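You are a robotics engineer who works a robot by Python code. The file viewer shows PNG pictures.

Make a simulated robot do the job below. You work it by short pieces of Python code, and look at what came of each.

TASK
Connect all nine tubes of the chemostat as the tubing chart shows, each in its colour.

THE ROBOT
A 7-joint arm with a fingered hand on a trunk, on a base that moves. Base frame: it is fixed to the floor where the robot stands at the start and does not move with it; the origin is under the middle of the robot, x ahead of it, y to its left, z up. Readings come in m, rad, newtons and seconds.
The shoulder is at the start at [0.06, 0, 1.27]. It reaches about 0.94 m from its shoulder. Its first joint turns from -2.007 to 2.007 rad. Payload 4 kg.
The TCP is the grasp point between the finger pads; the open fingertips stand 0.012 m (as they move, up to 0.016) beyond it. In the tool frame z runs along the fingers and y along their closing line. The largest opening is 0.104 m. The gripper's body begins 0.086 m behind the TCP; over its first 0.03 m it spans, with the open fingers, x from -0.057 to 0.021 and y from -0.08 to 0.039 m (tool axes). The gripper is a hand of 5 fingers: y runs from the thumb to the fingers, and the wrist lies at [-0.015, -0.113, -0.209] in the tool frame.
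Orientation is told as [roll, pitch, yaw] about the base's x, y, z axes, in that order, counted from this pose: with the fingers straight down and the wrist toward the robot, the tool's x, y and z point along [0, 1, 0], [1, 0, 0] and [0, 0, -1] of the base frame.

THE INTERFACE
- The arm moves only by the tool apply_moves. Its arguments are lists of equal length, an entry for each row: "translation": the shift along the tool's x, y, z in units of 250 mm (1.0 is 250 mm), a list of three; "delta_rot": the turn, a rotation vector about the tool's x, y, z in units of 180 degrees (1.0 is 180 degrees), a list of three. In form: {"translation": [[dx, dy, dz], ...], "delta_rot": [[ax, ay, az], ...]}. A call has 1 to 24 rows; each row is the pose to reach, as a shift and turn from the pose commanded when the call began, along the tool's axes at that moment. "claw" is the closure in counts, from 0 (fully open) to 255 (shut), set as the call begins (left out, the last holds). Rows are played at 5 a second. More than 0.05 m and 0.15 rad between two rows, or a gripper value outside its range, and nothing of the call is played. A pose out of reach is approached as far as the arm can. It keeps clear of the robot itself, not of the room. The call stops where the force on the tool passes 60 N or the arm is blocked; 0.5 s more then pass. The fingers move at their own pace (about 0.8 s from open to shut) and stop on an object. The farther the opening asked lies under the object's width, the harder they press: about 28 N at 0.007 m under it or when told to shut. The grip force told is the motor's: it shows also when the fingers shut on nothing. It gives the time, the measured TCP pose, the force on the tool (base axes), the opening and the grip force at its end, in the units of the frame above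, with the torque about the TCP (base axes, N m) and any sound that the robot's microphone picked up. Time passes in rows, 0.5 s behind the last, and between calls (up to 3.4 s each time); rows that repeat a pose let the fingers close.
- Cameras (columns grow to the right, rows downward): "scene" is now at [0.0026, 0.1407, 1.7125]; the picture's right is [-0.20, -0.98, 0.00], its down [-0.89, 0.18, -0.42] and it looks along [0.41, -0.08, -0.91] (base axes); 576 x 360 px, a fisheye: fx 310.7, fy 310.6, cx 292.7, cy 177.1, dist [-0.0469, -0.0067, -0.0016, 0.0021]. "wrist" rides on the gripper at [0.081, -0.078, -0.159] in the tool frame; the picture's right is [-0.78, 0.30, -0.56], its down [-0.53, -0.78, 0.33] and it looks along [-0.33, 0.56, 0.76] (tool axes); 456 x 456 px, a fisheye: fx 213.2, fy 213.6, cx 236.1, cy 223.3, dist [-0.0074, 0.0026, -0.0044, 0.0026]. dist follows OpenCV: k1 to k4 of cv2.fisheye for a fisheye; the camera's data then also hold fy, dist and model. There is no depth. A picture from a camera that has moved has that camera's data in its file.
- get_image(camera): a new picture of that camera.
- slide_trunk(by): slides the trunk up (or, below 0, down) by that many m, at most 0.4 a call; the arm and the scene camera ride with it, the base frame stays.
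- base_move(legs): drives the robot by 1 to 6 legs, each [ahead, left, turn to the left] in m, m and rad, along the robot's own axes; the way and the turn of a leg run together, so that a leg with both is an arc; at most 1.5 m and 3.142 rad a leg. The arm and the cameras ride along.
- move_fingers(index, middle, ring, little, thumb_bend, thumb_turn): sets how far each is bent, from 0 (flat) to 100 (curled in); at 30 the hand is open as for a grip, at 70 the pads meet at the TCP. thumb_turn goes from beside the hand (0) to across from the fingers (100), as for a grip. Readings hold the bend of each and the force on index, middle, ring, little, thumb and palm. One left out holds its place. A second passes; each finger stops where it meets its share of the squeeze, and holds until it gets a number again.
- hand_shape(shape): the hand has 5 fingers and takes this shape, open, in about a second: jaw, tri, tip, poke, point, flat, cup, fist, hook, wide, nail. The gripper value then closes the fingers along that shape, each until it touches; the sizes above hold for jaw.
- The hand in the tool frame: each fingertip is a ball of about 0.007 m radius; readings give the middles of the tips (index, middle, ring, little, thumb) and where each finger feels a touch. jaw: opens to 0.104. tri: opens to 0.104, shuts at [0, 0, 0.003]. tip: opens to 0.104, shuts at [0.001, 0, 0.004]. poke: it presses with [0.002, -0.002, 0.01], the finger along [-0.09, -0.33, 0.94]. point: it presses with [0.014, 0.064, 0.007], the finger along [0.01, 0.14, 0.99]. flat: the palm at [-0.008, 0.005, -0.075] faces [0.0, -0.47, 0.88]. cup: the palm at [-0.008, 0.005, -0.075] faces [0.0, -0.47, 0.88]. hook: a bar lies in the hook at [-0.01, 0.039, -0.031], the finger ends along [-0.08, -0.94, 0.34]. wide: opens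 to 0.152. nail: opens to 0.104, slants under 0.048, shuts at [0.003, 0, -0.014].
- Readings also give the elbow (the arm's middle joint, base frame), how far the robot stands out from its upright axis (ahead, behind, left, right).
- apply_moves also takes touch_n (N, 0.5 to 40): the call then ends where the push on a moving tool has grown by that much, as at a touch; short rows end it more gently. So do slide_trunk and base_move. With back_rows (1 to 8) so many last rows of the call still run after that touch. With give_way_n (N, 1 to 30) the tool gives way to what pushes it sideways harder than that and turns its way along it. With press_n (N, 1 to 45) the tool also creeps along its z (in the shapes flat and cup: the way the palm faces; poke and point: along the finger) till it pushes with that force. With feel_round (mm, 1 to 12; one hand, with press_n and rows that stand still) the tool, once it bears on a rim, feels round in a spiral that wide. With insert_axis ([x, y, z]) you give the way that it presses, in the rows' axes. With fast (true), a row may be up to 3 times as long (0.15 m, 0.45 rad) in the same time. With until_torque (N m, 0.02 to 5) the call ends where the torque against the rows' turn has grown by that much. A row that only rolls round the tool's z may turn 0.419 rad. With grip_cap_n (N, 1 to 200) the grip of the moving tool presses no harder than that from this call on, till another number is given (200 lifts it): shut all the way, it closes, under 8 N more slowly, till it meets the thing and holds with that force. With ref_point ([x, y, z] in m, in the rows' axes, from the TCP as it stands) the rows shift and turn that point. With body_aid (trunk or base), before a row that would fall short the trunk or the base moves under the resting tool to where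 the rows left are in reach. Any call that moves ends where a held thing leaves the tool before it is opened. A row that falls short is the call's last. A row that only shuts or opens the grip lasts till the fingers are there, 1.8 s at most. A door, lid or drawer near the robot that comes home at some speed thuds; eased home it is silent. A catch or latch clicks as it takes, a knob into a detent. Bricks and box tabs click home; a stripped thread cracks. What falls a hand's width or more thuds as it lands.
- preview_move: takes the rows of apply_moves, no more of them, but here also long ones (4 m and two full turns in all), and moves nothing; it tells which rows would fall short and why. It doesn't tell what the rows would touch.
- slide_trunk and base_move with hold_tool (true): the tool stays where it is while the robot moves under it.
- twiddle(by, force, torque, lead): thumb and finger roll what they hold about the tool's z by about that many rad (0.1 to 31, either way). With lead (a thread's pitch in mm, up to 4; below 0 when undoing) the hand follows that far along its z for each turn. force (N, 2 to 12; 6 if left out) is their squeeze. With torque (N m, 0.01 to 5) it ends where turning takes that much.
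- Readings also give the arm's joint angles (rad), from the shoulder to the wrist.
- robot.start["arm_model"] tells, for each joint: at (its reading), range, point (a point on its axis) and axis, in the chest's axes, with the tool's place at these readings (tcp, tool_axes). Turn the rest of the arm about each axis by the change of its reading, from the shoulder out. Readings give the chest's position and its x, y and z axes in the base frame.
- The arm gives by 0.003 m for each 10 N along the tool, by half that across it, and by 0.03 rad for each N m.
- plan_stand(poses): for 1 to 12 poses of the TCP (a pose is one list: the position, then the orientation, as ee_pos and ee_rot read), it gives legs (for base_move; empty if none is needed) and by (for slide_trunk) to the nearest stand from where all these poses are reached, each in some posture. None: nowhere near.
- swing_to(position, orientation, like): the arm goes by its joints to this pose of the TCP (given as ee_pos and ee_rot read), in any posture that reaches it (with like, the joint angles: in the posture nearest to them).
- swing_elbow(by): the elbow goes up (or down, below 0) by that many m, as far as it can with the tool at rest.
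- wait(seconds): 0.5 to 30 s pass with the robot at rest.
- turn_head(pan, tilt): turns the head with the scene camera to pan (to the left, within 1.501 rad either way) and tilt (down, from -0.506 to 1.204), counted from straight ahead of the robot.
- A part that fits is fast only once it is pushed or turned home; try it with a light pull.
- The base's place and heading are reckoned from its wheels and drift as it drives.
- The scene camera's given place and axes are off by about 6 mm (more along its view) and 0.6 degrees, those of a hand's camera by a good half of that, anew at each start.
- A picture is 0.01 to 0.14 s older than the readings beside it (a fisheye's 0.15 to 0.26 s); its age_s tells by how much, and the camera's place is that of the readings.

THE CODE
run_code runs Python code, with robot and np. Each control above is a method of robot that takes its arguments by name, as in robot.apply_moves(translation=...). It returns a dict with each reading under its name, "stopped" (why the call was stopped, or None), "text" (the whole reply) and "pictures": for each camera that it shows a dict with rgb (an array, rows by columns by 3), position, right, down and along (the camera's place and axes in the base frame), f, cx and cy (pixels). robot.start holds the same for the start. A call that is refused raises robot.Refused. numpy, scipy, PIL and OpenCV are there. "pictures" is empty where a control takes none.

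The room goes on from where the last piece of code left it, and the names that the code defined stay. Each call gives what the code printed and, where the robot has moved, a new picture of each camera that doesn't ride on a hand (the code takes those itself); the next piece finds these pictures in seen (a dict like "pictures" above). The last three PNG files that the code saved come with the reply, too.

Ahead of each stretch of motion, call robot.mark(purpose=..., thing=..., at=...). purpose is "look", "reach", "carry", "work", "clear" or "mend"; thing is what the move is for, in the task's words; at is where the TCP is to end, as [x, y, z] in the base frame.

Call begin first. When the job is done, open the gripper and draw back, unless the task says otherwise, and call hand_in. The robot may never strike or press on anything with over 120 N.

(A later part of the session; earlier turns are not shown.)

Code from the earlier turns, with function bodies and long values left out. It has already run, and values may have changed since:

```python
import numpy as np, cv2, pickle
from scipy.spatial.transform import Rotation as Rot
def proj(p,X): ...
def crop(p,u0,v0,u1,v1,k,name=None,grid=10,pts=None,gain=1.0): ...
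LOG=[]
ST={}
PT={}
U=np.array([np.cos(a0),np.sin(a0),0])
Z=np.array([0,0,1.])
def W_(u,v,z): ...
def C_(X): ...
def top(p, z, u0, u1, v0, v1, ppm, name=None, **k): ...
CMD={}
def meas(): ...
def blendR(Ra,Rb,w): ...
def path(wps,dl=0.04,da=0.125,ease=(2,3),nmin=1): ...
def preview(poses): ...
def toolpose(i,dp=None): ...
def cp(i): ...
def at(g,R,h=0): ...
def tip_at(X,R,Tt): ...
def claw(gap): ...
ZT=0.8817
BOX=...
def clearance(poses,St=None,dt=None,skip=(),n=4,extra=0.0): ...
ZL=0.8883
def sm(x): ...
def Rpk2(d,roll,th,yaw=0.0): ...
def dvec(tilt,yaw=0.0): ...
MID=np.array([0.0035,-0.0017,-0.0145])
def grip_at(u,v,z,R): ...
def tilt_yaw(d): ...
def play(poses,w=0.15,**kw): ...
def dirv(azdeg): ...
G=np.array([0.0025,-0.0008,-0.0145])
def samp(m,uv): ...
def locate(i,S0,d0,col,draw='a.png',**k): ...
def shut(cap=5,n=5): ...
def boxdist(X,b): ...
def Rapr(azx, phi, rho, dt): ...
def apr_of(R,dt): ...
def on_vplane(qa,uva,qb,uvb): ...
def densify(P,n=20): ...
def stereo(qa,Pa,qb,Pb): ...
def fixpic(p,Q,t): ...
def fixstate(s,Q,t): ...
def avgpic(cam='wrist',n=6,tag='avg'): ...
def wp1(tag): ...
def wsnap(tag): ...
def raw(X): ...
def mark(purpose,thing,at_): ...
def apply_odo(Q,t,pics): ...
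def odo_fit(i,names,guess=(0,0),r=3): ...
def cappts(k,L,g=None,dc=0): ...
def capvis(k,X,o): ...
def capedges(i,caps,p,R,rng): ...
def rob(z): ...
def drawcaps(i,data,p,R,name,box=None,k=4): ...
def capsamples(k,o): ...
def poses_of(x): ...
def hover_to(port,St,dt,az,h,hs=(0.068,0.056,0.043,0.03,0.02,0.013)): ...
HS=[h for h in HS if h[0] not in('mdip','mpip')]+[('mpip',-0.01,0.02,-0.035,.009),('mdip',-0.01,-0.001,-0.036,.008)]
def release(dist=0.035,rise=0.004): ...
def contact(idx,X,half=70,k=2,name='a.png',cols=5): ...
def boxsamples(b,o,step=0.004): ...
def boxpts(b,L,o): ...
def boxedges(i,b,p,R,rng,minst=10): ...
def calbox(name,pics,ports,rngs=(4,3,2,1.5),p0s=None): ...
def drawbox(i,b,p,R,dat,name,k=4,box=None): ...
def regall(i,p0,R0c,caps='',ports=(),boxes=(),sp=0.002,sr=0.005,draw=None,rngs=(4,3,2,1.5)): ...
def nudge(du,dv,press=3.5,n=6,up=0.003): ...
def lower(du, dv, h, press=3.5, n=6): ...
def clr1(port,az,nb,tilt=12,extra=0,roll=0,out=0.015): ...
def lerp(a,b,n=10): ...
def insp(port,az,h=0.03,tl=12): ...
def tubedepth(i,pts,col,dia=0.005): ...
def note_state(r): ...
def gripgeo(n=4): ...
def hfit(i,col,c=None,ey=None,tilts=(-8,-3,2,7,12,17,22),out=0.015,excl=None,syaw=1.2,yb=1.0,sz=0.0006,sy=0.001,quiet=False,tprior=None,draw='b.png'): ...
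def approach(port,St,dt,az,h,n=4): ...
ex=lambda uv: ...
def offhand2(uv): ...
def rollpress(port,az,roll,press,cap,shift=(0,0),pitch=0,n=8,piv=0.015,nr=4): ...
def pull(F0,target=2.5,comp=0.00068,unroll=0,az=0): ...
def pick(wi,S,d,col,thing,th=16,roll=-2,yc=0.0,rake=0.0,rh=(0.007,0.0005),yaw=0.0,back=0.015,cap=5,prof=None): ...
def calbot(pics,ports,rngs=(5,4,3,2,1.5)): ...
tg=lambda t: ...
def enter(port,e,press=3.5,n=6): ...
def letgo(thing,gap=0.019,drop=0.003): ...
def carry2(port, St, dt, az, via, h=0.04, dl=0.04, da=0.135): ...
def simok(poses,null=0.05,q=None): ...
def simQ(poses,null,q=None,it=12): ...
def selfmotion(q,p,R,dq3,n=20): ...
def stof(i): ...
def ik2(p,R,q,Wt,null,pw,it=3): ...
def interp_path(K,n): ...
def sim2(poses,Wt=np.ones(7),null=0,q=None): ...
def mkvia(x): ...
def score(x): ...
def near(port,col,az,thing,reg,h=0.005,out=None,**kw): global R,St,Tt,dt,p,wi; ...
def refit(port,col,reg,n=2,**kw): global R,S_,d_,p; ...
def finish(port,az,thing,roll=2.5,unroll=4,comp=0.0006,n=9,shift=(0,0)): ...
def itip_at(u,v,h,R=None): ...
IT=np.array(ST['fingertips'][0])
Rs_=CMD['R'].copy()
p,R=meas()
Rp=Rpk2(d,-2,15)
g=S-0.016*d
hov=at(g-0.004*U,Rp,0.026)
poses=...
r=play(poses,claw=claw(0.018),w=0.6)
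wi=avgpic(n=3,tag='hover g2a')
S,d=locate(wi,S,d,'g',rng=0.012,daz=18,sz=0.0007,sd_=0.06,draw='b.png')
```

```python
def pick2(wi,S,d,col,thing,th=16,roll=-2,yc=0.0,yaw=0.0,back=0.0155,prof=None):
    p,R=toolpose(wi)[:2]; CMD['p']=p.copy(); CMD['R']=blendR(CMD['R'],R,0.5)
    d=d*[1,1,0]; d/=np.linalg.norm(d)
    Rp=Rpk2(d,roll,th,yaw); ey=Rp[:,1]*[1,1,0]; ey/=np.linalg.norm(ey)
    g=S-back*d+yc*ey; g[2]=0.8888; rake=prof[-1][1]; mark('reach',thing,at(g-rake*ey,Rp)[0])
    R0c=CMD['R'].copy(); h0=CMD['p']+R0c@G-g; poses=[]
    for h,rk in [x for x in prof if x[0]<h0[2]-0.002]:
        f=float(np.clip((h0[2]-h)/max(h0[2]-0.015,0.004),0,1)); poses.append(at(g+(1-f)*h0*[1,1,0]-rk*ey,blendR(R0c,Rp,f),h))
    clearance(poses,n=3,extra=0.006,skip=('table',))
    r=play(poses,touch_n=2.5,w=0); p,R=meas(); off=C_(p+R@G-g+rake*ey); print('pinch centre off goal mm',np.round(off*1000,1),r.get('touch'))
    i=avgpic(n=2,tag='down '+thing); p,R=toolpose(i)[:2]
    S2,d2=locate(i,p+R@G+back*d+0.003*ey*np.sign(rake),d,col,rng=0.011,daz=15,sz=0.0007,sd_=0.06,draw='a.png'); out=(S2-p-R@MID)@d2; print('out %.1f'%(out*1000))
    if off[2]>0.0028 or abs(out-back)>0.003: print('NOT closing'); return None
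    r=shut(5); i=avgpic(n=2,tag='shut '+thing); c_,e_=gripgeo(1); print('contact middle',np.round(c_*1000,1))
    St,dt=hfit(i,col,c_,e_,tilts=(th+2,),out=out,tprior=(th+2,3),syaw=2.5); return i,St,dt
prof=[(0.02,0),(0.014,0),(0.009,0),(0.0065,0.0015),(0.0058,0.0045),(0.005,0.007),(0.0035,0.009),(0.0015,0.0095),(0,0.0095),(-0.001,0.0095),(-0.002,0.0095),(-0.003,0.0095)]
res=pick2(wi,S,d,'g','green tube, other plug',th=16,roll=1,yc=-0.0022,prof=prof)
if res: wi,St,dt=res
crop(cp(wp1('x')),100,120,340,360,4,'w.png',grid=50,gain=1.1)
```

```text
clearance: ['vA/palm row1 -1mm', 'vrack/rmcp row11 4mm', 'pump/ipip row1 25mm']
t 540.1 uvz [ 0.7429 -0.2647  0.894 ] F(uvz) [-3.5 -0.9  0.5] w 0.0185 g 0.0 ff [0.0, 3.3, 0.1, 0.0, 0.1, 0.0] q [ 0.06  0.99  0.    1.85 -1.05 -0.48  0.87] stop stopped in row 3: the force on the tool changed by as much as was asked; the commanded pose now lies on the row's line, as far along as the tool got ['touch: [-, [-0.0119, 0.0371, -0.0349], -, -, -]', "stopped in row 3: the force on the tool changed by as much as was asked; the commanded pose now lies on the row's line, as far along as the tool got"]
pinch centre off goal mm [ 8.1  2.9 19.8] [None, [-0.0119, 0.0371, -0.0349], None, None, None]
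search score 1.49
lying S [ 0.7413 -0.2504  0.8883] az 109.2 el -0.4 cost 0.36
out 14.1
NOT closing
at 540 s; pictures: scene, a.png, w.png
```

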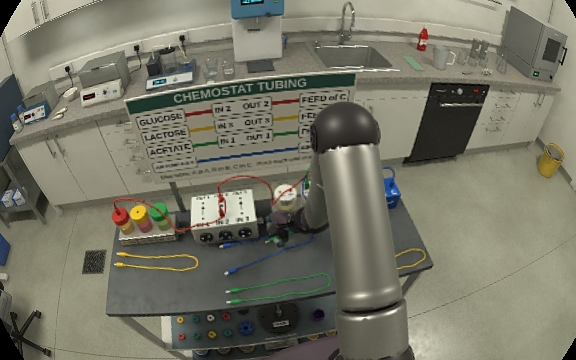

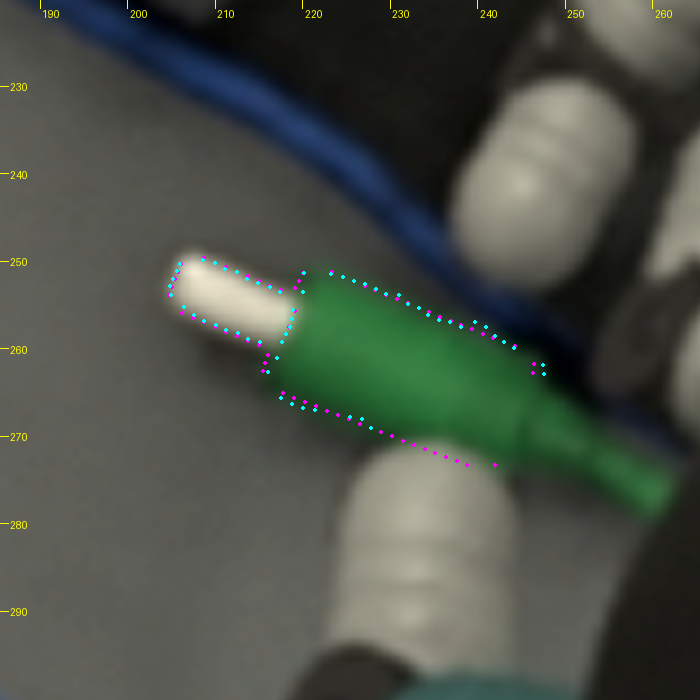

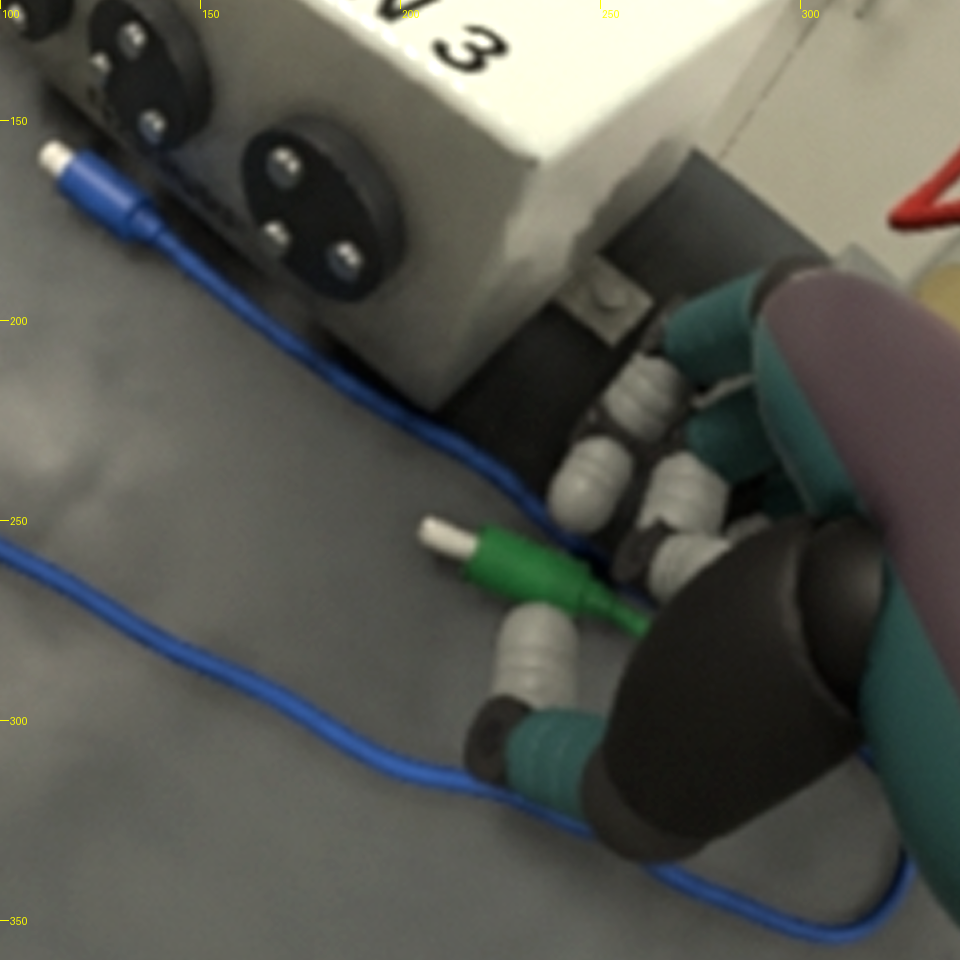

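```python
p,R=toolpose(len(LOG)-1)[:2]; cpt=C_(p+R@np.array([-0.0119,0.0371,-0.0349])); print(cpt,BOX['vrack'])
upd={'mpip':(-0.011,0.029,-0.04,0.009),'rpip':(-0.028,0.026,-0.044,0.009),'lpip':(-0.043,0.021,-0.053,0.0085)}
HS=[(h[0],)+upd[h[0]] if h[0] in upd else h for h in HS]; HN=[h[0] for h in HS]; HP=np.array([h[1:4] for h in HS]); HR=np.array([h[4] for h in HS])
print([h for h in HS if h[0][0] in 'mrl'])
HP_=HP.copy()
def handpts(extra):
    P=HP.copy()
    for k,f in {'itip':1,'idip':.95,'imid':.85,'ipip':.7,'iprox':.3,'ttip':-0.6,'tip_':-0.7,'tprox':-0.7,'tmcp':-0.4}.items(): P[HN.index(k),1]+=extra*f
    return P
def gaps(pose,extra=0.007,keys=('vrack','pump','table')):
    X=C_(pose[0]+handpts(extra)@pose[1].T); o=[]
    for k in keys:
        dd=boxdist(X,BOX[k])-HR; i=np.argmin(dd); o.append('%s/%s %.0f'%(k,HN[i],dd[i]*1000))
    u,v,r_,z=0.8277,-0.3207,0.033,1.003; dd=np.hypot(np.maximum(np.hypot(X[:,0]-u,X[:,1]-v)-np.where(X[:,2]>0.97,0.033,0.03),0),np.maximum(X[:,2]-z,0))-HR; i=np.argmin(dd); o.append('vA/%s %.0f'%(HN[i],dd[i]*1000))
    return o
print(gaps((p,R)))
ITn=np.array([0.003,0.0168,-0.0135]); dh=dirv(108.5); S=W_(0.7412,-0.2507,ZL); eh=dirv(18.5)
for back in (0.007,0.011,0.0155):
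  for yaw in (-8,0,8):
    for roll,th in ((-8,10),(-8,16),(-2,10)):
        R_=Rpk2(dh,roll,th,yaw); X=(S-back*dh+0.0145*eh)*[1,1,0]+(ZT+0.013)*Z
        print(back,yaw,roll,th,gaps((X-R_@ITn,R_)))
```

```text
[ 0.7837 -0.2734  0.9239] (0.788, 0.872, -0.528, -0.277, 0.8817, 0.9195)
[('rpip', -0.028, 0.026, -0.044, 0.009), ('rdip', -0.027, -0.006, -0.042, 0.009), ('lpip', -0.043, 0.021, -0.053, 0.0085), ('ldip', -0.04, -0.005, -0.052, 0.008), ('mmcp', -0.01, 0.03, -0.07, 0.012), ('rmcp', -0.03, 0.028, -0.072, 0.012), ('lmcp', -0.046, 0.022, -0.078, 0.012), ('mpip', -0.011, 0.029, -0.04, 0.009), ('mdip', -0.01, -0.001, -0.036, 0.008)]
['vrack/rpip 4', 'pump/ipip 25', 'table/itip 19', 'vA/palm 1']
0.007 -8 -8 10 ['vrack/rpip 10', 'pump/ipip 19', 'table/ttip 3', 'vA/palm 19']
0.007 -8 -8 16 ['vrack/rpip 9', 'pump/idip 20', 'table/ttip 3', 'vA/palm 16']
0.007 -8 -2 10 ['vrack/rpip 7', 'pump/ipip 19', 'table/itip 6', 'vA/palm 13']
0.007 0 -8 10 ['vrack/rpip 5', 'pump/ipip 16', 'table/ttip 3', 'vA/palm 12']
0.007 0 -8 16 ['vrack/rpip 4', 'pump/ipip 18', 'table/ttip 3', 'vA/palm 8']
0.007 0 -2 10 ['vrack/rpip 3', 'pump/ipip 15', 'table/itip 6', 'vA/palm 7']
0.007 8 -8 10 ['vrack/rpip 1', 'pump/ipip 12', 'table/ttip 3', 'vA/palm 6']
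0.007 8 -8 16 ['vrack/lpip -3', 'pump/ipip 14', 'table/ttip 3', 'vA/palm 1']
0.007 8 -2 10 ['vrack/rpip -2', 'pump/ipip 11', 'table/itip 6', 'vA/palm 2']
0.011 -8 -8 10 ['vrack/rpip 8', 'pump/ipip 23', 'table/ttip 3', 'vA/palm 17']
0.011 -8 -8 16 ['vrack/rpip 7', 'pump/idip 24', 'table/ttip 3', 'vA/palm 15']
0.011 -8 -2 10 ['vrack/rpip 6', 'pump/ipip 23', 'table/itip 6', 'vA/palm 11']
0.011 0 -8 10 ['vrack/rpip 4', 'pump/ipip 19', 'table/ttip 3', 'vA/palm 10']
0.011 0 -8 16 ['vrack/rpip 3', 'pump/ipip 22', 'table/ttip 3', 'vA/palm 7']
0.011 0 -2 10 ['vrack/rpip 1', 'pump/ipip 18', 'table/itip 6', 'vA/palm 5']
0.011 8 -8 10 ['vrack/rpip -0', 'pump/ipip 16', 'table/ttip 3', 'vA/palm 3']
0.011 8 -8 16 ['vrack/lpip -4', 'pump/ipip 18', 'table/ttip 3', 'vA/palm -1']
0.011 8 -2 10 ['vrack/rpip -3', 'pump/ipip 14', 'table/itip 6', 'vA/palm -1']
0.0155 -8 -8 10 ['vrack/rpip 7', 'pump/ipip 27', 'table/ttip 3', 'vA/palm 15']
0.0155 -8 -8 16 ['vrack/rpip 6', 'pump/idip 28', 'table/ttip 3', 'vA/palm 13']
0.0155 -8 -2 10 ['vrack/rpip 4', 'pump/ipip 27', 'table/itip 6', 'vA/palm 9']
0.0155 0 -8 10 ['vrack/rpip 2', 'pump/ipip 24', 'table/ttip 3', 'vA/palm 8']
0.0155 0 -8 16 ['vrack/rpip 1', 'pump/ipip 26', 'table/ttip 3', 'vA/palm 5']
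0.0155 0 -2 10 ['vrack/rpip -0', 'pump/ipip 23', 'table/itip 6', 'vA/palm 2']
0.0155 8 -8 10 ['vrack/rpip -2', 'pump/ipip 20', 'table/ttip 3', 'vA/palm 1']
0.0155 8 -8 16 ['vrack/lpip -5', 'pump/ipip 22', 'table/ttip 3', 'vA/palm -3']
0.0155 8 -2 10 ['vrack/rpip -4', 'pump/ipip 19', 'table/itip 6', 'vA/palm -4']
at 540 s; pictures: none, as the robot has not moved
```

```python
BOX['vrack']=(0.784,0.872,-0.531,-0.274,ZT,0.923)
CMD['p']=p.copy()-0.0007*U*0; CMD['R']=blendR(CMD['R'],R,0.5)
def ipose(lat,h,yaw,roll,th,back=0.015):
    R_=Rpk2(dh,roll,th,yaw); X=(S-back*dh+lat*eh)*[1,1,0]+(ZT+0.007+h)*Z; return (X-R_@ITn,R_)
seq=[(0.0115,0.021,-4,-3,14),(0.013,0.018,-9,-7,12),(0.0145,0.013,-10,-8,12),(0.0145,0.009,-10,-8,12),(0.013,0.0065,-10,-7,12),(0.010,0.0058,-9,-5,13),(0.0072,0.005,-8,-3,14),(0.005,0.0035,-6,-1,15),(0.0042,0.0015,-5,0,16),(0.004,0,-5,0.5,16),(0.004,-0.001,-5,0.5,16),(0.004,-0.002,-5,0.5,16),(0.004,-0.003,-5,0.5,16)]
poses=[ipose(*x) for x in seq]
print(C_(CMD['p']+CMD['R']@ITn)); 
for x,ps in zip(seq,poses): print(np.round(C_(ps[0]+ps[1]@ITn),4),gaps(ps))
mark('mend','green tube, other plug',poses[-1][0])
r=play(poses[:2],w=0)
r=play(poses[2:],touch_n=2.5,w=0); p,R=meas(); print('pinch centre',C_(p+R@G),r.get('touch'))
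wi=avgpic(n=2,tag='down g2a'); p,R=toolpose(wi)[:2]
S2,d2=locate(wi,p+R@G+0.015*dh+0.002*eh,dh,'g',rng=0.011,daz=15,sz=0.0007,sd_=0.06,draw='a.png'); out=(S2-p-R@MID)@d2; print('out %.1f'%(out*1000))
crop(cp(wi),100,120,340,360,4,'w.png',grid=50,gain=1.1)
```

```text
[ 0.7582 -0.2601  0.9075]
[ 0.7569 -0.2613  0.9097] ['vrack/rpip 5', 'pump/ipip 27', 'table/ttip 21', 'vA/palm 8']
[ 0.7583 -0.2608  0.9067] ['vrack/mpip 7', 'pump/idip 28', 'table/ttip 16', 'vA/palm 16']
[ 0.7597 -0.2603  0.9017] ['vrack/mpip 4', 'pump/idip 28', 'table/ttip 10', 'vA/palm 16']
[ 0.7597 -0.2603  0.8977] ['vrack/mpip 4', 'pump/idip 28', 'table/ttip 6', 'vA/palm 16']
[ 0.7583 -0.2608  0.8952] ['vrack/ipip 4', 'pump/idip 28', 'table/ttip 4', 'vA/palm 17']
[ 0.7554 -0.2618  0.8945] ['vrack/ipip 3', 'pump/idip 29', 'table/ttip 5', 'vA/palm 17']
[ 0.7528 -0.2626  0.8937] ['vrack/ipip 2', 'pump/idip 30', 'table/ttip 5', 'vA/palm 16']
[ 0.7507 -0.2633  0.8922] ['vrack/ipip 3', 'pump/idip 30', 'table/itip 4', 'vA/palm 14']
[ 0.7499 -0.2636  0.8902] ['vrack/ipip 3', 'pump/idip 30', 'table/itip 2', 'vA/palm 13']
[ 0.7498 -0.2637  0.8887] ['vrack/ipip 3', 'pump/idip 30', 'table/itip 0', 'vA/palm 12']
[ 0.7498 -0.2637  0.8877] ['vrack/ipip 3', 'pump/idip 30', 'table/itip -1', 'vA/palm 12']
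[ 0.7498 -0.2637  0.8867] ['vrack/ipip 3', 'pump/idip 30', 'table/itip -2', 'vA/palm 12']
[ 0.7498 -0.2637  0.8857] ['vrack/ipip 3', 'pump/idip 30', 'table/itip -3', 'vA/palm 12']
t 541.1 uvz [ 0.7447 -0.2619  0.8907] F(uvz) [0.4 0.4 0. ] w 0.0187 g 0.1 ff [0.1, 0.1, 0.0, 0.0, 0.0, 0.0] q [-0.13  1.   -0.13  1.95 -0.53 -0.66  0.57] stop None []
   err mm [ 1.2  1.5 -0.2] mrad [-0.8  4.4  5. ]
t 544.0 uvz [ 0.7348 -0.2658  0.8756] F(uvz) [ 0.  -0.4  0.6] w 0.0188 g 0.0 ff [0.0, 0.0, 0.0, 0.0, 0.0, 0.0] q [ 0.04  1.03 -0.01  1.87 -0.87 -0.51  0.75] stop stopped in row 11: the force on the tool changed by as much as was asked; the commanded pose now lies on the row's line, as far along as the tool got ["stopped in row 11: the force on the tool changed by as much as was asked; the commanded pose now lies on the row's line, as far along as the tool got"]
pinch centre [ 0.7346 -0.2675  0.8902] None
search score 1.48
lying S [ 0.7317 -0.2545  0.8868] az 108.5 el -5.8 cost 0.59
out 12.3
at 544 s; pictures: scene, a.png, w.png
```

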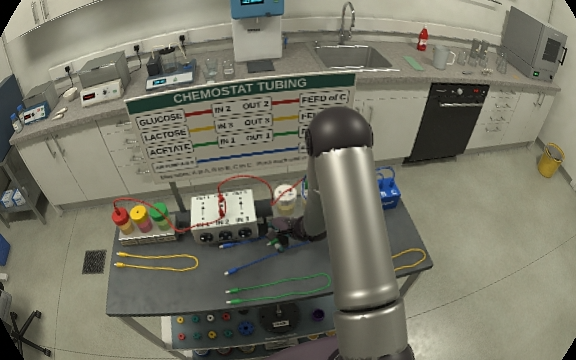

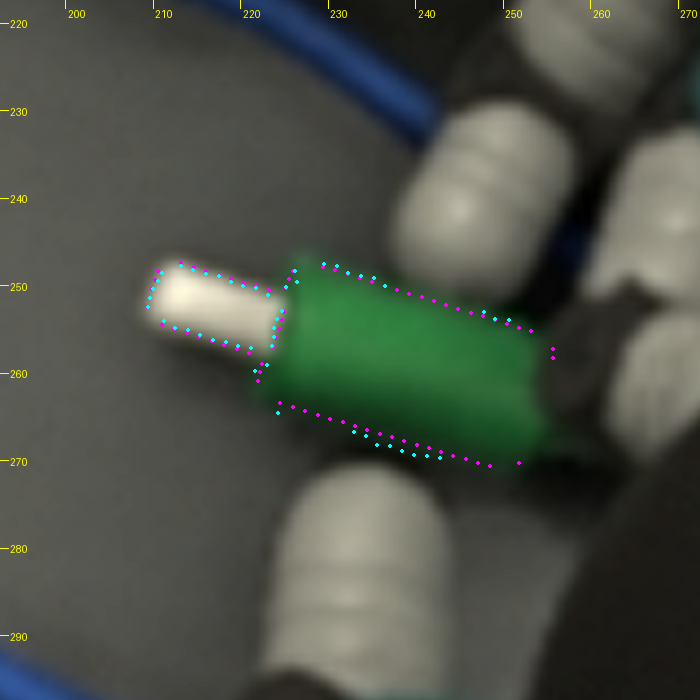

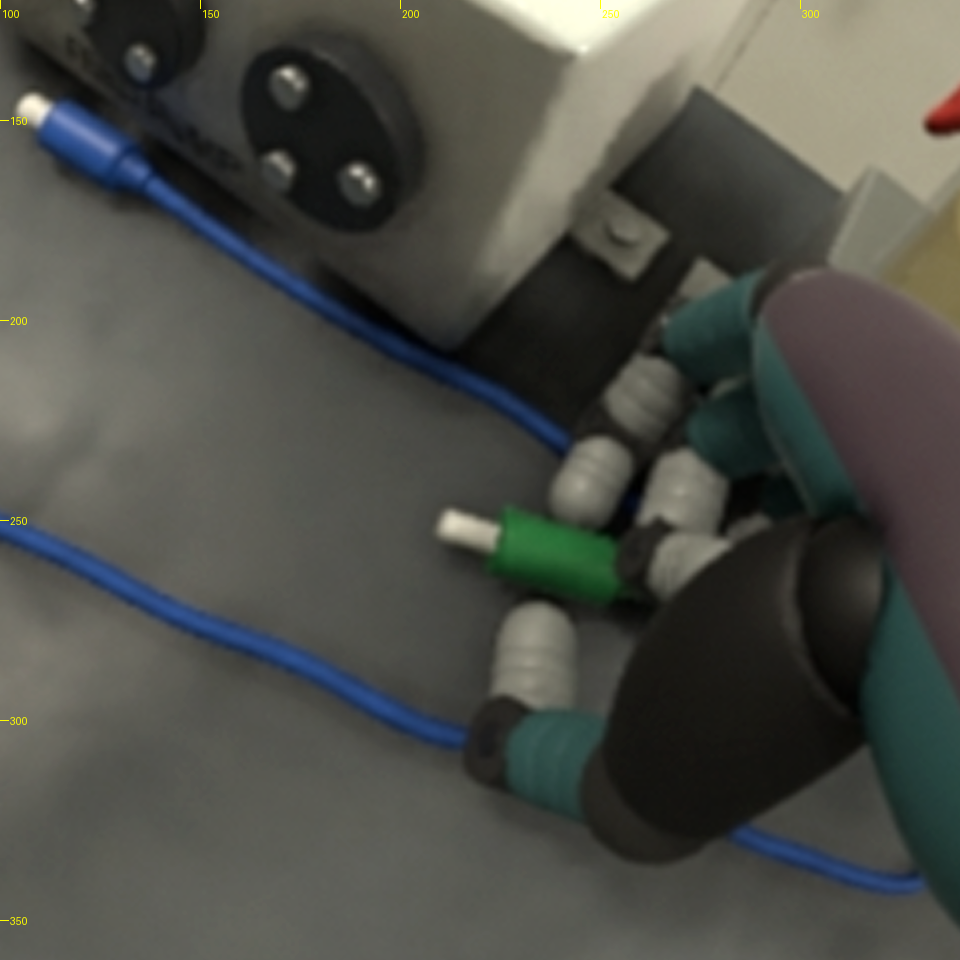

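```python
p0,R0c=CMD['p'].copy(),CMD['R'].copy(); g=p0+R0c@G; R1=Rot.from_rotvec(np.radians(4)*Z).as_matrix()@R0c; sh=-0.003*dh-0.0008*eh
print(gaps(at(g+sh,R1)))
r=play([at(g+0.5*sh+0.001*Z,blendR(R0c,R1,0.5)),at(g+sh+0.0005*Z,R1)],w=0)
r=shut(5); wi=avgpic(n=2,tag='shut g2a'); c_,e_=gripgeo(1); print('contact middle',np.round(c_*1000,1))
St,dt=hfit(wi,'g',c_,e_,tilts=(19,),out=0.015,tprior=(20,3),syaw=2.5)
dt_=dvec(17,-3); St_=MID+0.015*dt_
for az in (-25,-15,-5): print(az,clr1('OUT1',az,['IN2','OUT2'],tilt=15))
AZ=-18
via=[(0.08,0.728,-0.268,0.90,108,4,0),(0.28,0.70,-0.24,0.985,116,25,0),(0.55,0.72,-0.11,1.045,140,60,0),(0.8,0.80,-0.05,1.055,160,86,0)]
poses=carry2('OUT1',St_,dt_,AZ,via,dl=0.035,da=0.13,h=0.036); print(len(poses)); cl=clearance(poses[2:],St,dt,n=4); Q,e=sim2(poses); print(np.round(Q[::3],2),e); r=preview(poses)
```

```text
['vrack/ipip 3', 'pump/ipip 30', 'table/itip 1', 'vA/palm 9']
t 545.2 uvz [ 0.7361 -0.2679  0.8748] F(uvz) [ 0.5 -0.2  0.1] w 0.0181 g 0.2 ff [0.0, 0.0, 0.0, 0.0, 0.0, 0.0] q [ 0.09  1.03  0.02  1.84 -1.02 -0.49  0.81] stop None []
   err mm [ 2.9  2.  -1.3] mrad [-3.9  7.5  3.2]
t 547.3 uvz [ 0.7364 -0.268   0.8747] F(uvz) [0.8 0.6 1.8] w 0.0087 g 4.7 ff [4.4, 0.1, 0.0, 0.0, 4.6, 0.0] q [ 0.09  1.03  0.02  1.84 -1.02 -0.49  0.81] stop None ['mean force: [0.31, 0.48, 3.18]', 'touch: [[0.0029, 0.0067, -0.0132], -, -, -, [0.0025, -0.0085, -0.0147]]']
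[0.0027, 0.01, -0.0138] [0.003, -0.0132, -0.0152] [[0.0029, 0.0067, -0.0132], None, None, None, [0.0025, -0.0085, -0.0147]]
contact middle [  2.7  -0.9 -14. ]
  start 19: tilt 24.9 yaw -2.4 out 15.6 tip [27.6 -3.2 -1.4] prior [ 0.   0.4 -1.   1.6] score 0.78
best tilt 24.9 yaw -2.4 tip [27.6 -3.2 -1.4] score 0.78
-25 {'IN2': 'tmcp 23', 'OUT2': 'tprox 22'}
-15 {'IN2': 'tmeta 15', 'OUT2': 'tprox 16'}
-5 {'IN2': 'tmeta 7', 'OUT2': 'tprox 11'}
start [110.5   1.    0.4] end mismatch 0.0 0.0
19
clearance: ['pump/ipip row0 19mm', 'chart/idip row16 23mm', 'plug OUT2/tprox row16 31mm', 'vA/palm row0 38mm']
[[ 0.09  1.03  0.02  1.84 -1.02 -0.49  0.81]
 [-0.15  0.79 -0.11  2.03 -0.72 -0.4   0.61]
 [-0.75  0.65 -0.5   2.12 -0.34 -0.27  0.28]
 [-1.3   0.81 -0.86  2.05 -0.12 -0.21  0.1 ]
 [-1.55  1.1  -1.06  1.98 -0.03 -0.32  0.03]
 [-1.54  1.44 -1.19  1.85  0.1  -0.56 -0.05]
 [-1.35  1.6  -1.23  1.65  0.18 -0.64 -0.07]] 1.2825779536066148e-11
19 rows; every row is in reach
fingertips at the last pose, as now bent (base frame): [[0.827, 0.276, 1.032], [0.79, 0.26, 1.056], [0.788, 0.256, 1.073], [0.787, 0.255, 1.085], [0.827, 0.253, 1.031]]
at 547 s; pictures: scene, b.png
```

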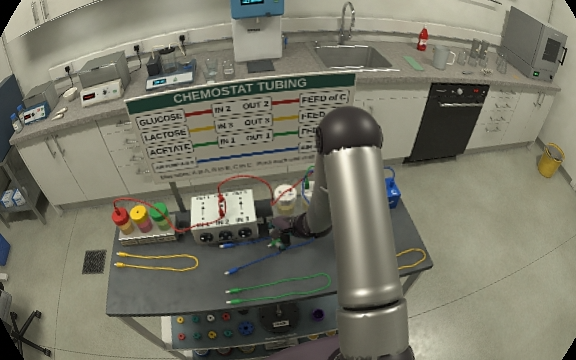

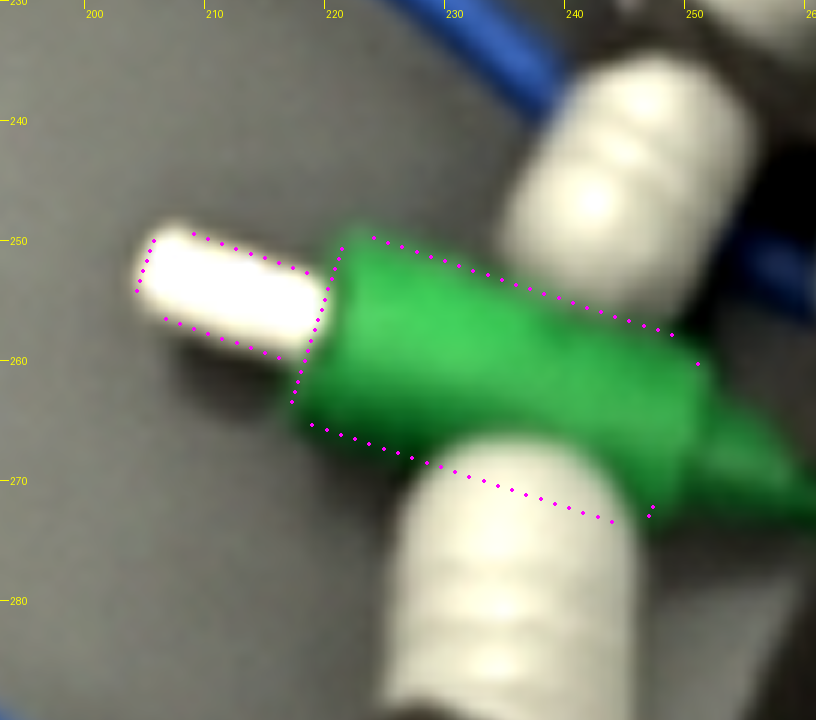

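```python
import inspect
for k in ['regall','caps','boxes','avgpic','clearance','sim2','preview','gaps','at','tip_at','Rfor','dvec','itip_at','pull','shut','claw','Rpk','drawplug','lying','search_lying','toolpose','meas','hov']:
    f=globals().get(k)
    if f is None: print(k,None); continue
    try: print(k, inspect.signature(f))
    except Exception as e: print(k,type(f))
print({k:np.round(C_(v),4).tolist() for k,v in PT.items()})
from PIL import Image
im=robot.get_image(camera='scene')
rgb=im['pictures']['scene']['rgb'] if 'pictures' in im else im['rgb']
Image.fromarray(rgb).resize((1728,1080),Image.LANCZOS).save('a.png')
```

```text
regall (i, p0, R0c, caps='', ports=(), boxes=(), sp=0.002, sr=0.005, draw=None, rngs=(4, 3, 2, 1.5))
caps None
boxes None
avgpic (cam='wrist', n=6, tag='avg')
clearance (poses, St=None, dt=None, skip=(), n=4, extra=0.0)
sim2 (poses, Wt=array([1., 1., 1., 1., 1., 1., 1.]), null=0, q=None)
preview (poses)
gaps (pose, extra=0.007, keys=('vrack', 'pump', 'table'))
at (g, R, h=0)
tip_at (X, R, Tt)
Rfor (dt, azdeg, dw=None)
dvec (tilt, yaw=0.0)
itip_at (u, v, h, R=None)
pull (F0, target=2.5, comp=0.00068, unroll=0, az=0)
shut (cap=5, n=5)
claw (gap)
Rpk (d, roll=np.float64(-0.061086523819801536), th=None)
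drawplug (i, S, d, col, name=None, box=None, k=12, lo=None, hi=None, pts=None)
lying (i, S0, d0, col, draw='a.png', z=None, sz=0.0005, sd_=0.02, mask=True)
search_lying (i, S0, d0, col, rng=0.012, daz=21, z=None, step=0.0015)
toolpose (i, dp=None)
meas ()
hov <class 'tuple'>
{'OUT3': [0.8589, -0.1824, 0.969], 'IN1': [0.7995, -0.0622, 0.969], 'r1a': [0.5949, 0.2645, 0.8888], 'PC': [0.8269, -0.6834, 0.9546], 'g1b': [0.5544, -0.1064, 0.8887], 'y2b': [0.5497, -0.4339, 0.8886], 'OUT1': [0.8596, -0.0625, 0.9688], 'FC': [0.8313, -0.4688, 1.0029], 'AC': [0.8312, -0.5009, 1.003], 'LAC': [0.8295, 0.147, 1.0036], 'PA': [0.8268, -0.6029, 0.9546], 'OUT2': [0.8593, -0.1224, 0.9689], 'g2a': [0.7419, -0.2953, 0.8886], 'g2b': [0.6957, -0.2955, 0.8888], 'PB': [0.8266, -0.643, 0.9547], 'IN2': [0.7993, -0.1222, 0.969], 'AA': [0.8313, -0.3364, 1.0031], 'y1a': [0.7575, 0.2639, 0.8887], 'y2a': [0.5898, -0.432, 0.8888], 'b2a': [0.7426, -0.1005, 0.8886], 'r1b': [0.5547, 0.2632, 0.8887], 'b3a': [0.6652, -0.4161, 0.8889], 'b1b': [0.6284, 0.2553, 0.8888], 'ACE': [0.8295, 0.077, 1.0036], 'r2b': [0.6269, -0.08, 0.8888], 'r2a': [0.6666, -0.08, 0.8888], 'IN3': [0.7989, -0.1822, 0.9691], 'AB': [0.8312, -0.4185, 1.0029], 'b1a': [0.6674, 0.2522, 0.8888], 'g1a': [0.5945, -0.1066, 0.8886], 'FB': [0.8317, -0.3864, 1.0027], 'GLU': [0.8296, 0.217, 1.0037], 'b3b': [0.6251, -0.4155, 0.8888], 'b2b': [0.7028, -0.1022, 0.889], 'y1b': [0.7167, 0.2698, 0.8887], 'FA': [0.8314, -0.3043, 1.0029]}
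at 547 s; pictures: a.png
```

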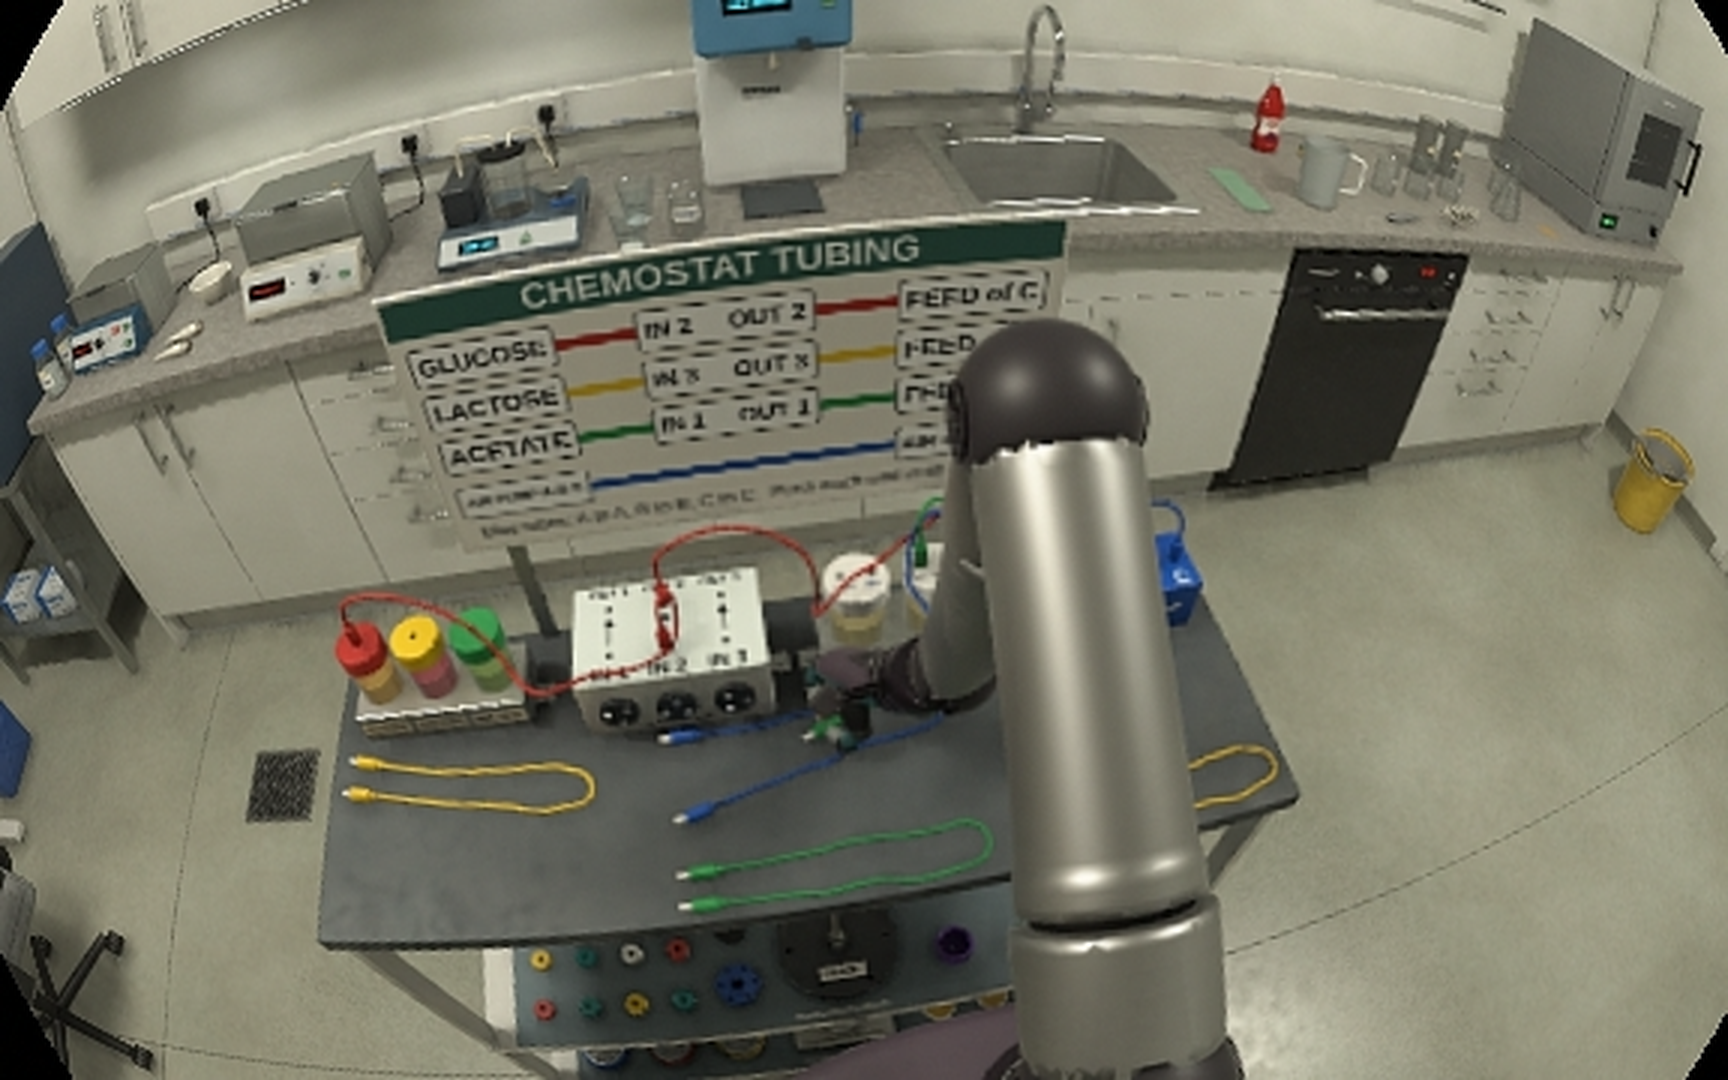

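```python
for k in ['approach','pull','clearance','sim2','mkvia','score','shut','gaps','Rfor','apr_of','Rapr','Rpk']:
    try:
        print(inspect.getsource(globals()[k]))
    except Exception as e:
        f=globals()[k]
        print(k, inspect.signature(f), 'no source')
print(via)
for p_,R_ in poses: print(np.round(C_(p_+R_@MID),3), np.round(apr_of(R_,dt_),0))
print(np.round(St*1000,1),tilt_yaw(dt))
```

```text
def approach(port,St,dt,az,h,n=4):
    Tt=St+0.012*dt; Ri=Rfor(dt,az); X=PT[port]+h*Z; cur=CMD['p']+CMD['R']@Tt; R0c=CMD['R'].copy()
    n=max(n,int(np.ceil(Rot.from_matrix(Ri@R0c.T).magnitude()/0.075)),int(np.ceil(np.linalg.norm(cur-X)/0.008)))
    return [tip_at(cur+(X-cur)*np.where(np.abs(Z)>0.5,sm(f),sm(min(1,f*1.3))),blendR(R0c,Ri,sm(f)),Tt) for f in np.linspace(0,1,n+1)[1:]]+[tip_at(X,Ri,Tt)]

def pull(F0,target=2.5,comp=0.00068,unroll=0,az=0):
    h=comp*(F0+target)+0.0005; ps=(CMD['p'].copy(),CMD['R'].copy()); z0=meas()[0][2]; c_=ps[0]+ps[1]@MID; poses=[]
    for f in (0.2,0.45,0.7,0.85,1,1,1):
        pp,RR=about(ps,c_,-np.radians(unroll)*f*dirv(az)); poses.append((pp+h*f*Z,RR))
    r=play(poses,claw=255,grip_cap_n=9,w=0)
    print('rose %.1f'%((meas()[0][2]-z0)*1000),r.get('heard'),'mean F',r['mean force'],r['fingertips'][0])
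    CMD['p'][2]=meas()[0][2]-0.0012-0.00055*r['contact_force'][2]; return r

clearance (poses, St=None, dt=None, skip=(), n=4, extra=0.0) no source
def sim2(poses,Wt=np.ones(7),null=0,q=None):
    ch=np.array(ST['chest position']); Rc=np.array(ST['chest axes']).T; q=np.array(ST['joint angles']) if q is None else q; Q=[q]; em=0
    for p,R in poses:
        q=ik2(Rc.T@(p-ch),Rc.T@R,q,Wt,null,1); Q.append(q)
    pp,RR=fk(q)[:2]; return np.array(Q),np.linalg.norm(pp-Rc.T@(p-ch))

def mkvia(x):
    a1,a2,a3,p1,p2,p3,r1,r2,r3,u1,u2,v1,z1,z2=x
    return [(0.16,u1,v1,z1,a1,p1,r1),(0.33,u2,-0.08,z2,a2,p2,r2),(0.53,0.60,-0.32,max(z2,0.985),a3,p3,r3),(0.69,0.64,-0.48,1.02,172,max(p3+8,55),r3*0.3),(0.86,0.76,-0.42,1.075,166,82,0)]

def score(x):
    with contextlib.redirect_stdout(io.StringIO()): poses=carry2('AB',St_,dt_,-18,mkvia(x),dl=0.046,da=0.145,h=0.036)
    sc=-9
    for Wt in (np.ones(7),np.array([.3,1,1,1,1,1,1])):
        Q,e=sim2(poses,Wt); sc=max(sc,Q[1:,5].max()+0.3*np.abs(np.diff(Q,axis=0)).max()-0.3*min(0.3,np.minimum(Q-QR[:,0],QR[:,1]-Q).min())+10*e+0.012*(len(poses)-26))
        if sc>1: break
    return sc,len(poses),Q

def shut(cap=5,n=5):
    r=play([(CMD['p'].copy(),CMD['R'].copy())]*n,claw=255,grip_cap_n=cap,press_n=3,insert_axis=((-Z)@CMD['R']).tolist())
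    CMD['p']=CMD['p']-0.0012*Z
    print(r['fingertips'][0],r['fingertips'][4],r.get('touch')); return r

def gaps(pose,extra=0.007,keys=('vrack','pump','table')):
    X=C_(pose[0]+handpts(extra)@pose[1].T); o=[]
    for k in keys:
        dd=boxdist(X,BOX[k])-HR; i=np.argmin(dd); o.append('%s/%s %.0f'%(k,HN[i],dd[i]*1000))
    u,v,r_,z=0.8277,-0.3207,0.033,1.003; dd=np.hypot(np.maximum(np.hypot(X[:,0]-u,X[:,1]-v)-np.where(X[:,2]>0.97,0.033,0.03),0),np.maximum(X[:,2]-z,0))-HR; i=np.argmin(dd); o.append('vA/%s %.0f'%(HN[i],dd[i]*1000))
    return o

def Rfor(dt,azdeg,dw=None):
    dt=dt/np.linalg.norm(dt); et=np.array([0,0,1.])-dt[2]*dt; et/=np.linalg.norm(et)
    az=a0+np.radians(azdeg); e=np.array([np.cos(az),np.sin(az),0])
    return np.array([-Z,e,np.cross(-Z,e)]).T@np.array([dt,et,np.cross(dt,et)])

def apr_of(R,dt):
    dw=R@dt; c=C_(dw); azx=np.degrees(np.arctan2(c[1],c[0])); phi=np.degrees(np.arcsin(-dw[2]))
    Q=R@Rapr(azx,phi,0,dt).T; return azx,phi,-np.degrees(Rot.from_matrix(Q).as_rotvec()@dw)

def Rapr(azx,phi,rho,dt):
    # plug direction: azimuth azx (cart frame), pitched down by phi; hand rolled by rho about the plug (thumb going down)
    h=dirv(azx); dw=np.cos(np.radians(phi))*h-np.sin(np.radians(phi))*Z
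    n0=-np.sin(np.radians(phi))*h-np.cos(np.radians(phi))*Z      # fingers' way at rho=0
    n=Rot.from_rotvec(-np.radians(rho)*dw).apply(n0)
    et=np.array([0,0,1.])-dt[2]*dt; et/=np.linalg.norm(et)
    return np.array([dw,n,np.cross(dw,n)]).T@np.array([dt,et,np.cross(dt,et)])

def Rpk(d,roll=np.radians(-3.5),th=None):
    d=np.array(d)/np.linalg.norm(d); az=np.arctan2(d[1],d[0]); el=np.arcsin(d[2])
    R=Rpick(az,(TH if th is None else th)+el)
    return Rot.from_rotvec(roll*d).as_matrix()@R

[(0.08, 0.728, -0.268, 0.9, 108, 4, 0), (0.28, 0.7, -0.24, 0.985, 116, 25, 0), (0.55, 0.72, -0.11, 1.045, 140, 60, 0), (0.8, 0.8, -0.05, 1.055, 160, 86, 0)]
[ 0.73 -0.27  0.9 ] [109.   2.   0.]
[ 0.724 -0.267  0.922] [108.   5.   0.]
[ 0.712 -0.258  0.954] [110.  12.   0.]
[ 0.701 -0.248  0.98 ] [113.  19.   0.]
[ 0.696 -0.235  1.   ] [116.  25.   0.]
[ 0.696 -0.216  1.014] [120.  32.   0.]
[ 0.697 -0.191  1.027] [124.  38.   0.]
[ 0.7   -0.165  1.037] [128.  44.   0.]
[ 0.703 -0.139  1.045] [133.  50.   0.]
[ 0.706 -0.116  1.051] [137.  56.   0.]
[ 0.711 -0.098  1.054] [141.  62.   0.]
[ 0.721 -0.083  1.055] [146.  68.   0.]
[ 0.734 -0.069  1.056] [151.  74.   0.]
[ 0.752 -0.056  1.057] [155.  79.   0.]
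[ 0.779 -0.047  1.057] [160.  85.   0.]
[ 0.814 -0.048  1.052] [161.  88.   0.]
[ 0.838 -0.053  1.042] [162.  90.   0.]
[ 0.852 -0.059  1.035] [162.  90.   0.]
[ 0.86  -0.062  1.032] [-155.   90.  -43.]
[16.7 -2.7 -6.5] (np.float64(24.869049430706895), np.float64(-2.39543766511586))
at 547 s; pictures: none, as the robot has not moved
```

```python
mark('carry','green tube to OUT 1',insp('OUT1',AZ,-0.012)[0])
r=play(poses,claw=255,grip_cap_n=13,w=0.7)
print(r['stopped'],r['fingertips'][0],r['fingertips'][4],r.get('touch'),np.round(r['joint angles'],2))
wi=avgpic(n=4,tag='over OUT1')
crop(cp(wi),0,0,456,456,2,'w.png')
St,dt=hfit(wi,'green',*gripgeo(2),tilts=(10,18,26))
```

```text
t 551.6 uvz [ 0.8757 -0.0635  1.0289] F(uvz) [0.1 0.3 0.2] w 0.0072 g 13.2 ff [11.4, 0.0, 0.0, 0.0, 10.2, 0.0] q [-1.32  1.63 -1.24  1.63  0.17 -0.65 -0.04] stop None ['touch: [[0.0019, 0.0051, -0.0108], -, -, -, [0.0016, -0.0065, -0.0125]]']
   err mm [ 1.5  2.1 -2.1] mrad [-3.7  5.9  6.3]
None [0.0032, 0.0102, -0.0127] [0.0029, -0.0124, -0.0164] [[0.0019, 0.0051, -0.0108], None, None, None, [0.0016, -0.0065, -0.0125]] [-1.32  1.63 -1.24  1.63  0.17 -0.65 -0.04]
Traceback (most recent call last):
  File "code233", line 6, in <module>
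    St,dt=hfit(wi,'green',*gripgeo(2),tilts=(10,18,26))
          ~~~~^^^^^^^^^^^^^^^^^^^^^^^^^^^^^^^^^^^^^^^^^
  File "code176", line 21, in hfit
    S,d,sd,cost=fitplug([tc],c+out*d0,d0,col,mask=mask,prior=prior,rngs=(3,2.5,2,1.5,1.2))
                ~~~~~~~^^^^^^^^^^^^^^^^^^^^^^^^^^^^^^^^^^^^^^^^^^^^^^^^^^^^^^^^^^^^^^^^^^^
KeyError: 'green'
at 553 s; pictures: scene, w.png
```

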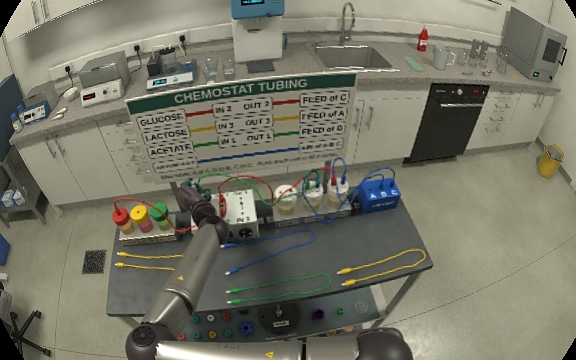

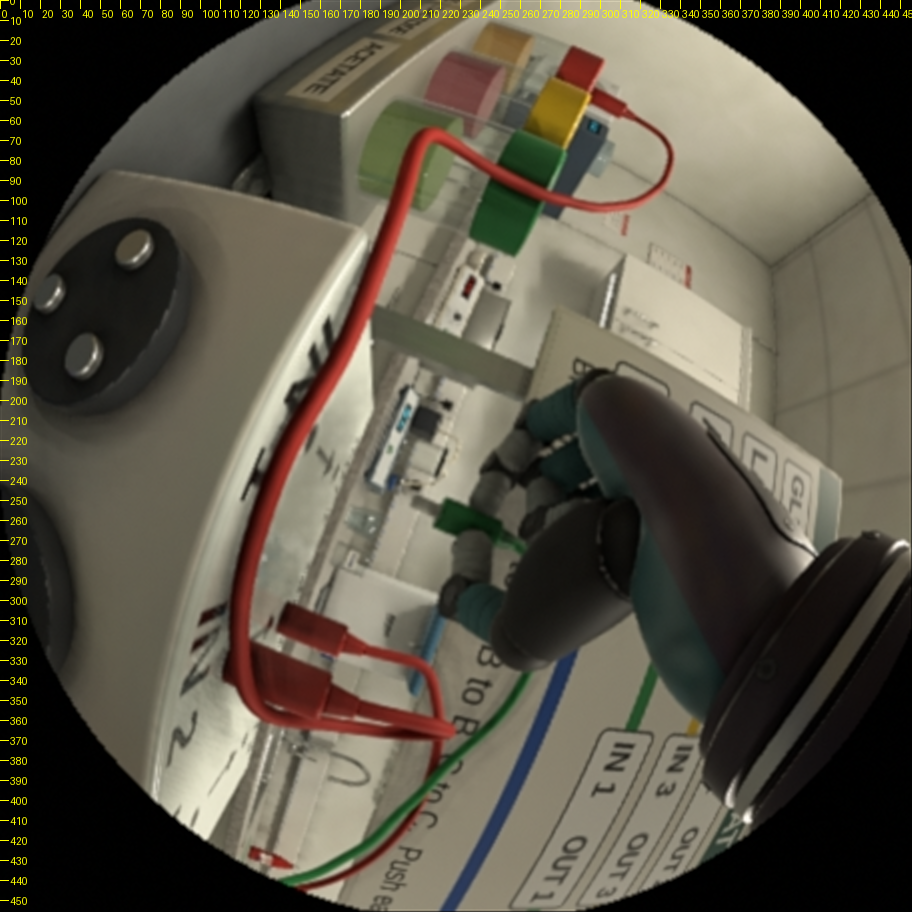

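```python
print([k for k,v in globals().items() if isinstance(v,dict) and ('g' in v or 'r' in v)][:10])
St,dt=hfit(wi,'g',*gripgeo(2),tilts=(10,18,26))
p,R=regall(wi,CMD['p'],CMD['R'],'GLE',(),['pump'])
print('tip-port',C_(p+R@(St+0.012*dt)-PT['OUT1'])*1000,C_(R@dt))
```

```text
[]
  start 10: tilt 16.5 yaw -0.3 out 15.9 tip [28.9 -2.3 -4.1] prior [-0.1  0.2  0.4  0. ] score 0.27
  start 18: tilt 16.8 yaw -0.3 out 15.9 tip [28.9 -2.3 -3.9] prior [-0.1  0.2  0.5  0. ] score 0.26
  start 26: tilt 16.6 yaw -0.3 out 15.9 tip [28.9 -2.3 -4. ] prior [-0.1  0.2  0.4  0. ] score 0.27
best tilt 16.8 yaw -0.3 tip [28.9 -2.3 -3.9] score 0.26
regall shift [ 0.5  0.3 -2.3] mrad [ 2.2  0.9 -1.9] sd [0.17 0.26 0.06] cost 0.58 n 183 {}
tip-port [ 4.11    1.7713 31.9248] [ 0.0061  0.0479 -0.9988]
at 553 s; pictures: b.png
```

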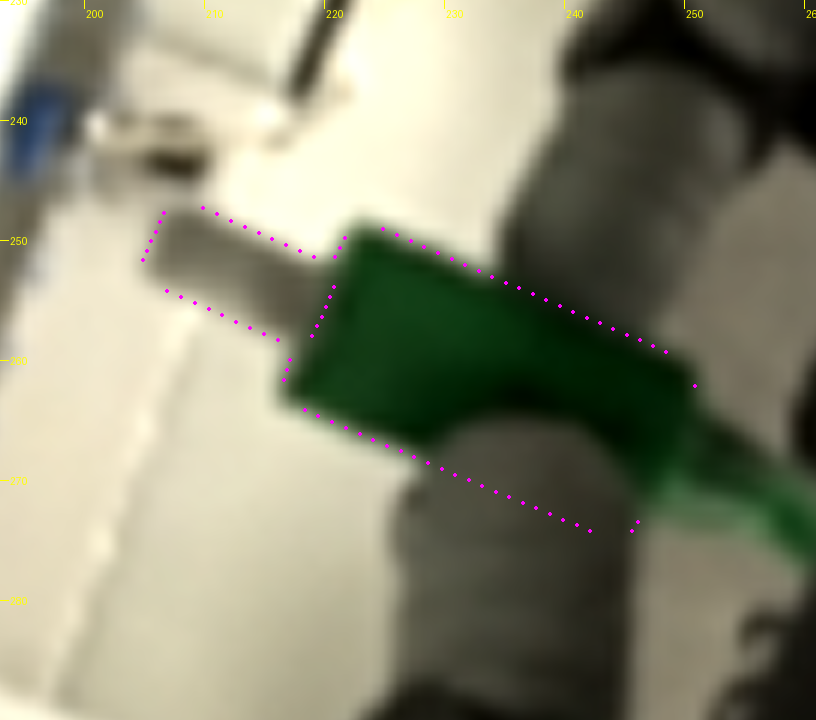

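```python
_p,_R=CMD['p'].copy(),CMD['R'].copy()
CMD['p']=p.copy(); CMD['R']=blendR(CMD['R'],R,0.7)
ps=approach('OUT1',St,dt,AZ,0.005); clearance(ps+[tip_at(PT['OUT1']-0.012*Z,ps[-1][1],St+0.012*dt)],n=4)
CMD['p'],CMD['R']=_p,_R
fin=tip_at(PT['OUT1']-0.012*Z,ps[-1][1],St+0.012*dt)
print('camera at end',C_(fin[0]+fin[1]@np.array([0.081,-0.078,-0.159])))
print(gaps(fin,keys=('pump',)))
```

```text
clearance: ['pump/itip row5 8mm', 'plug IN2/tmeta row5 19mm', 'plug OUT2/tprox row5 19mm', 'chart/idip row0 25mm']
camera at end [ 0.6807 -0.0837  0.9514]
['pump/itip 8', 'vA/tprox 180']
at 553 s; pictures: none, as the robot has not moved
```

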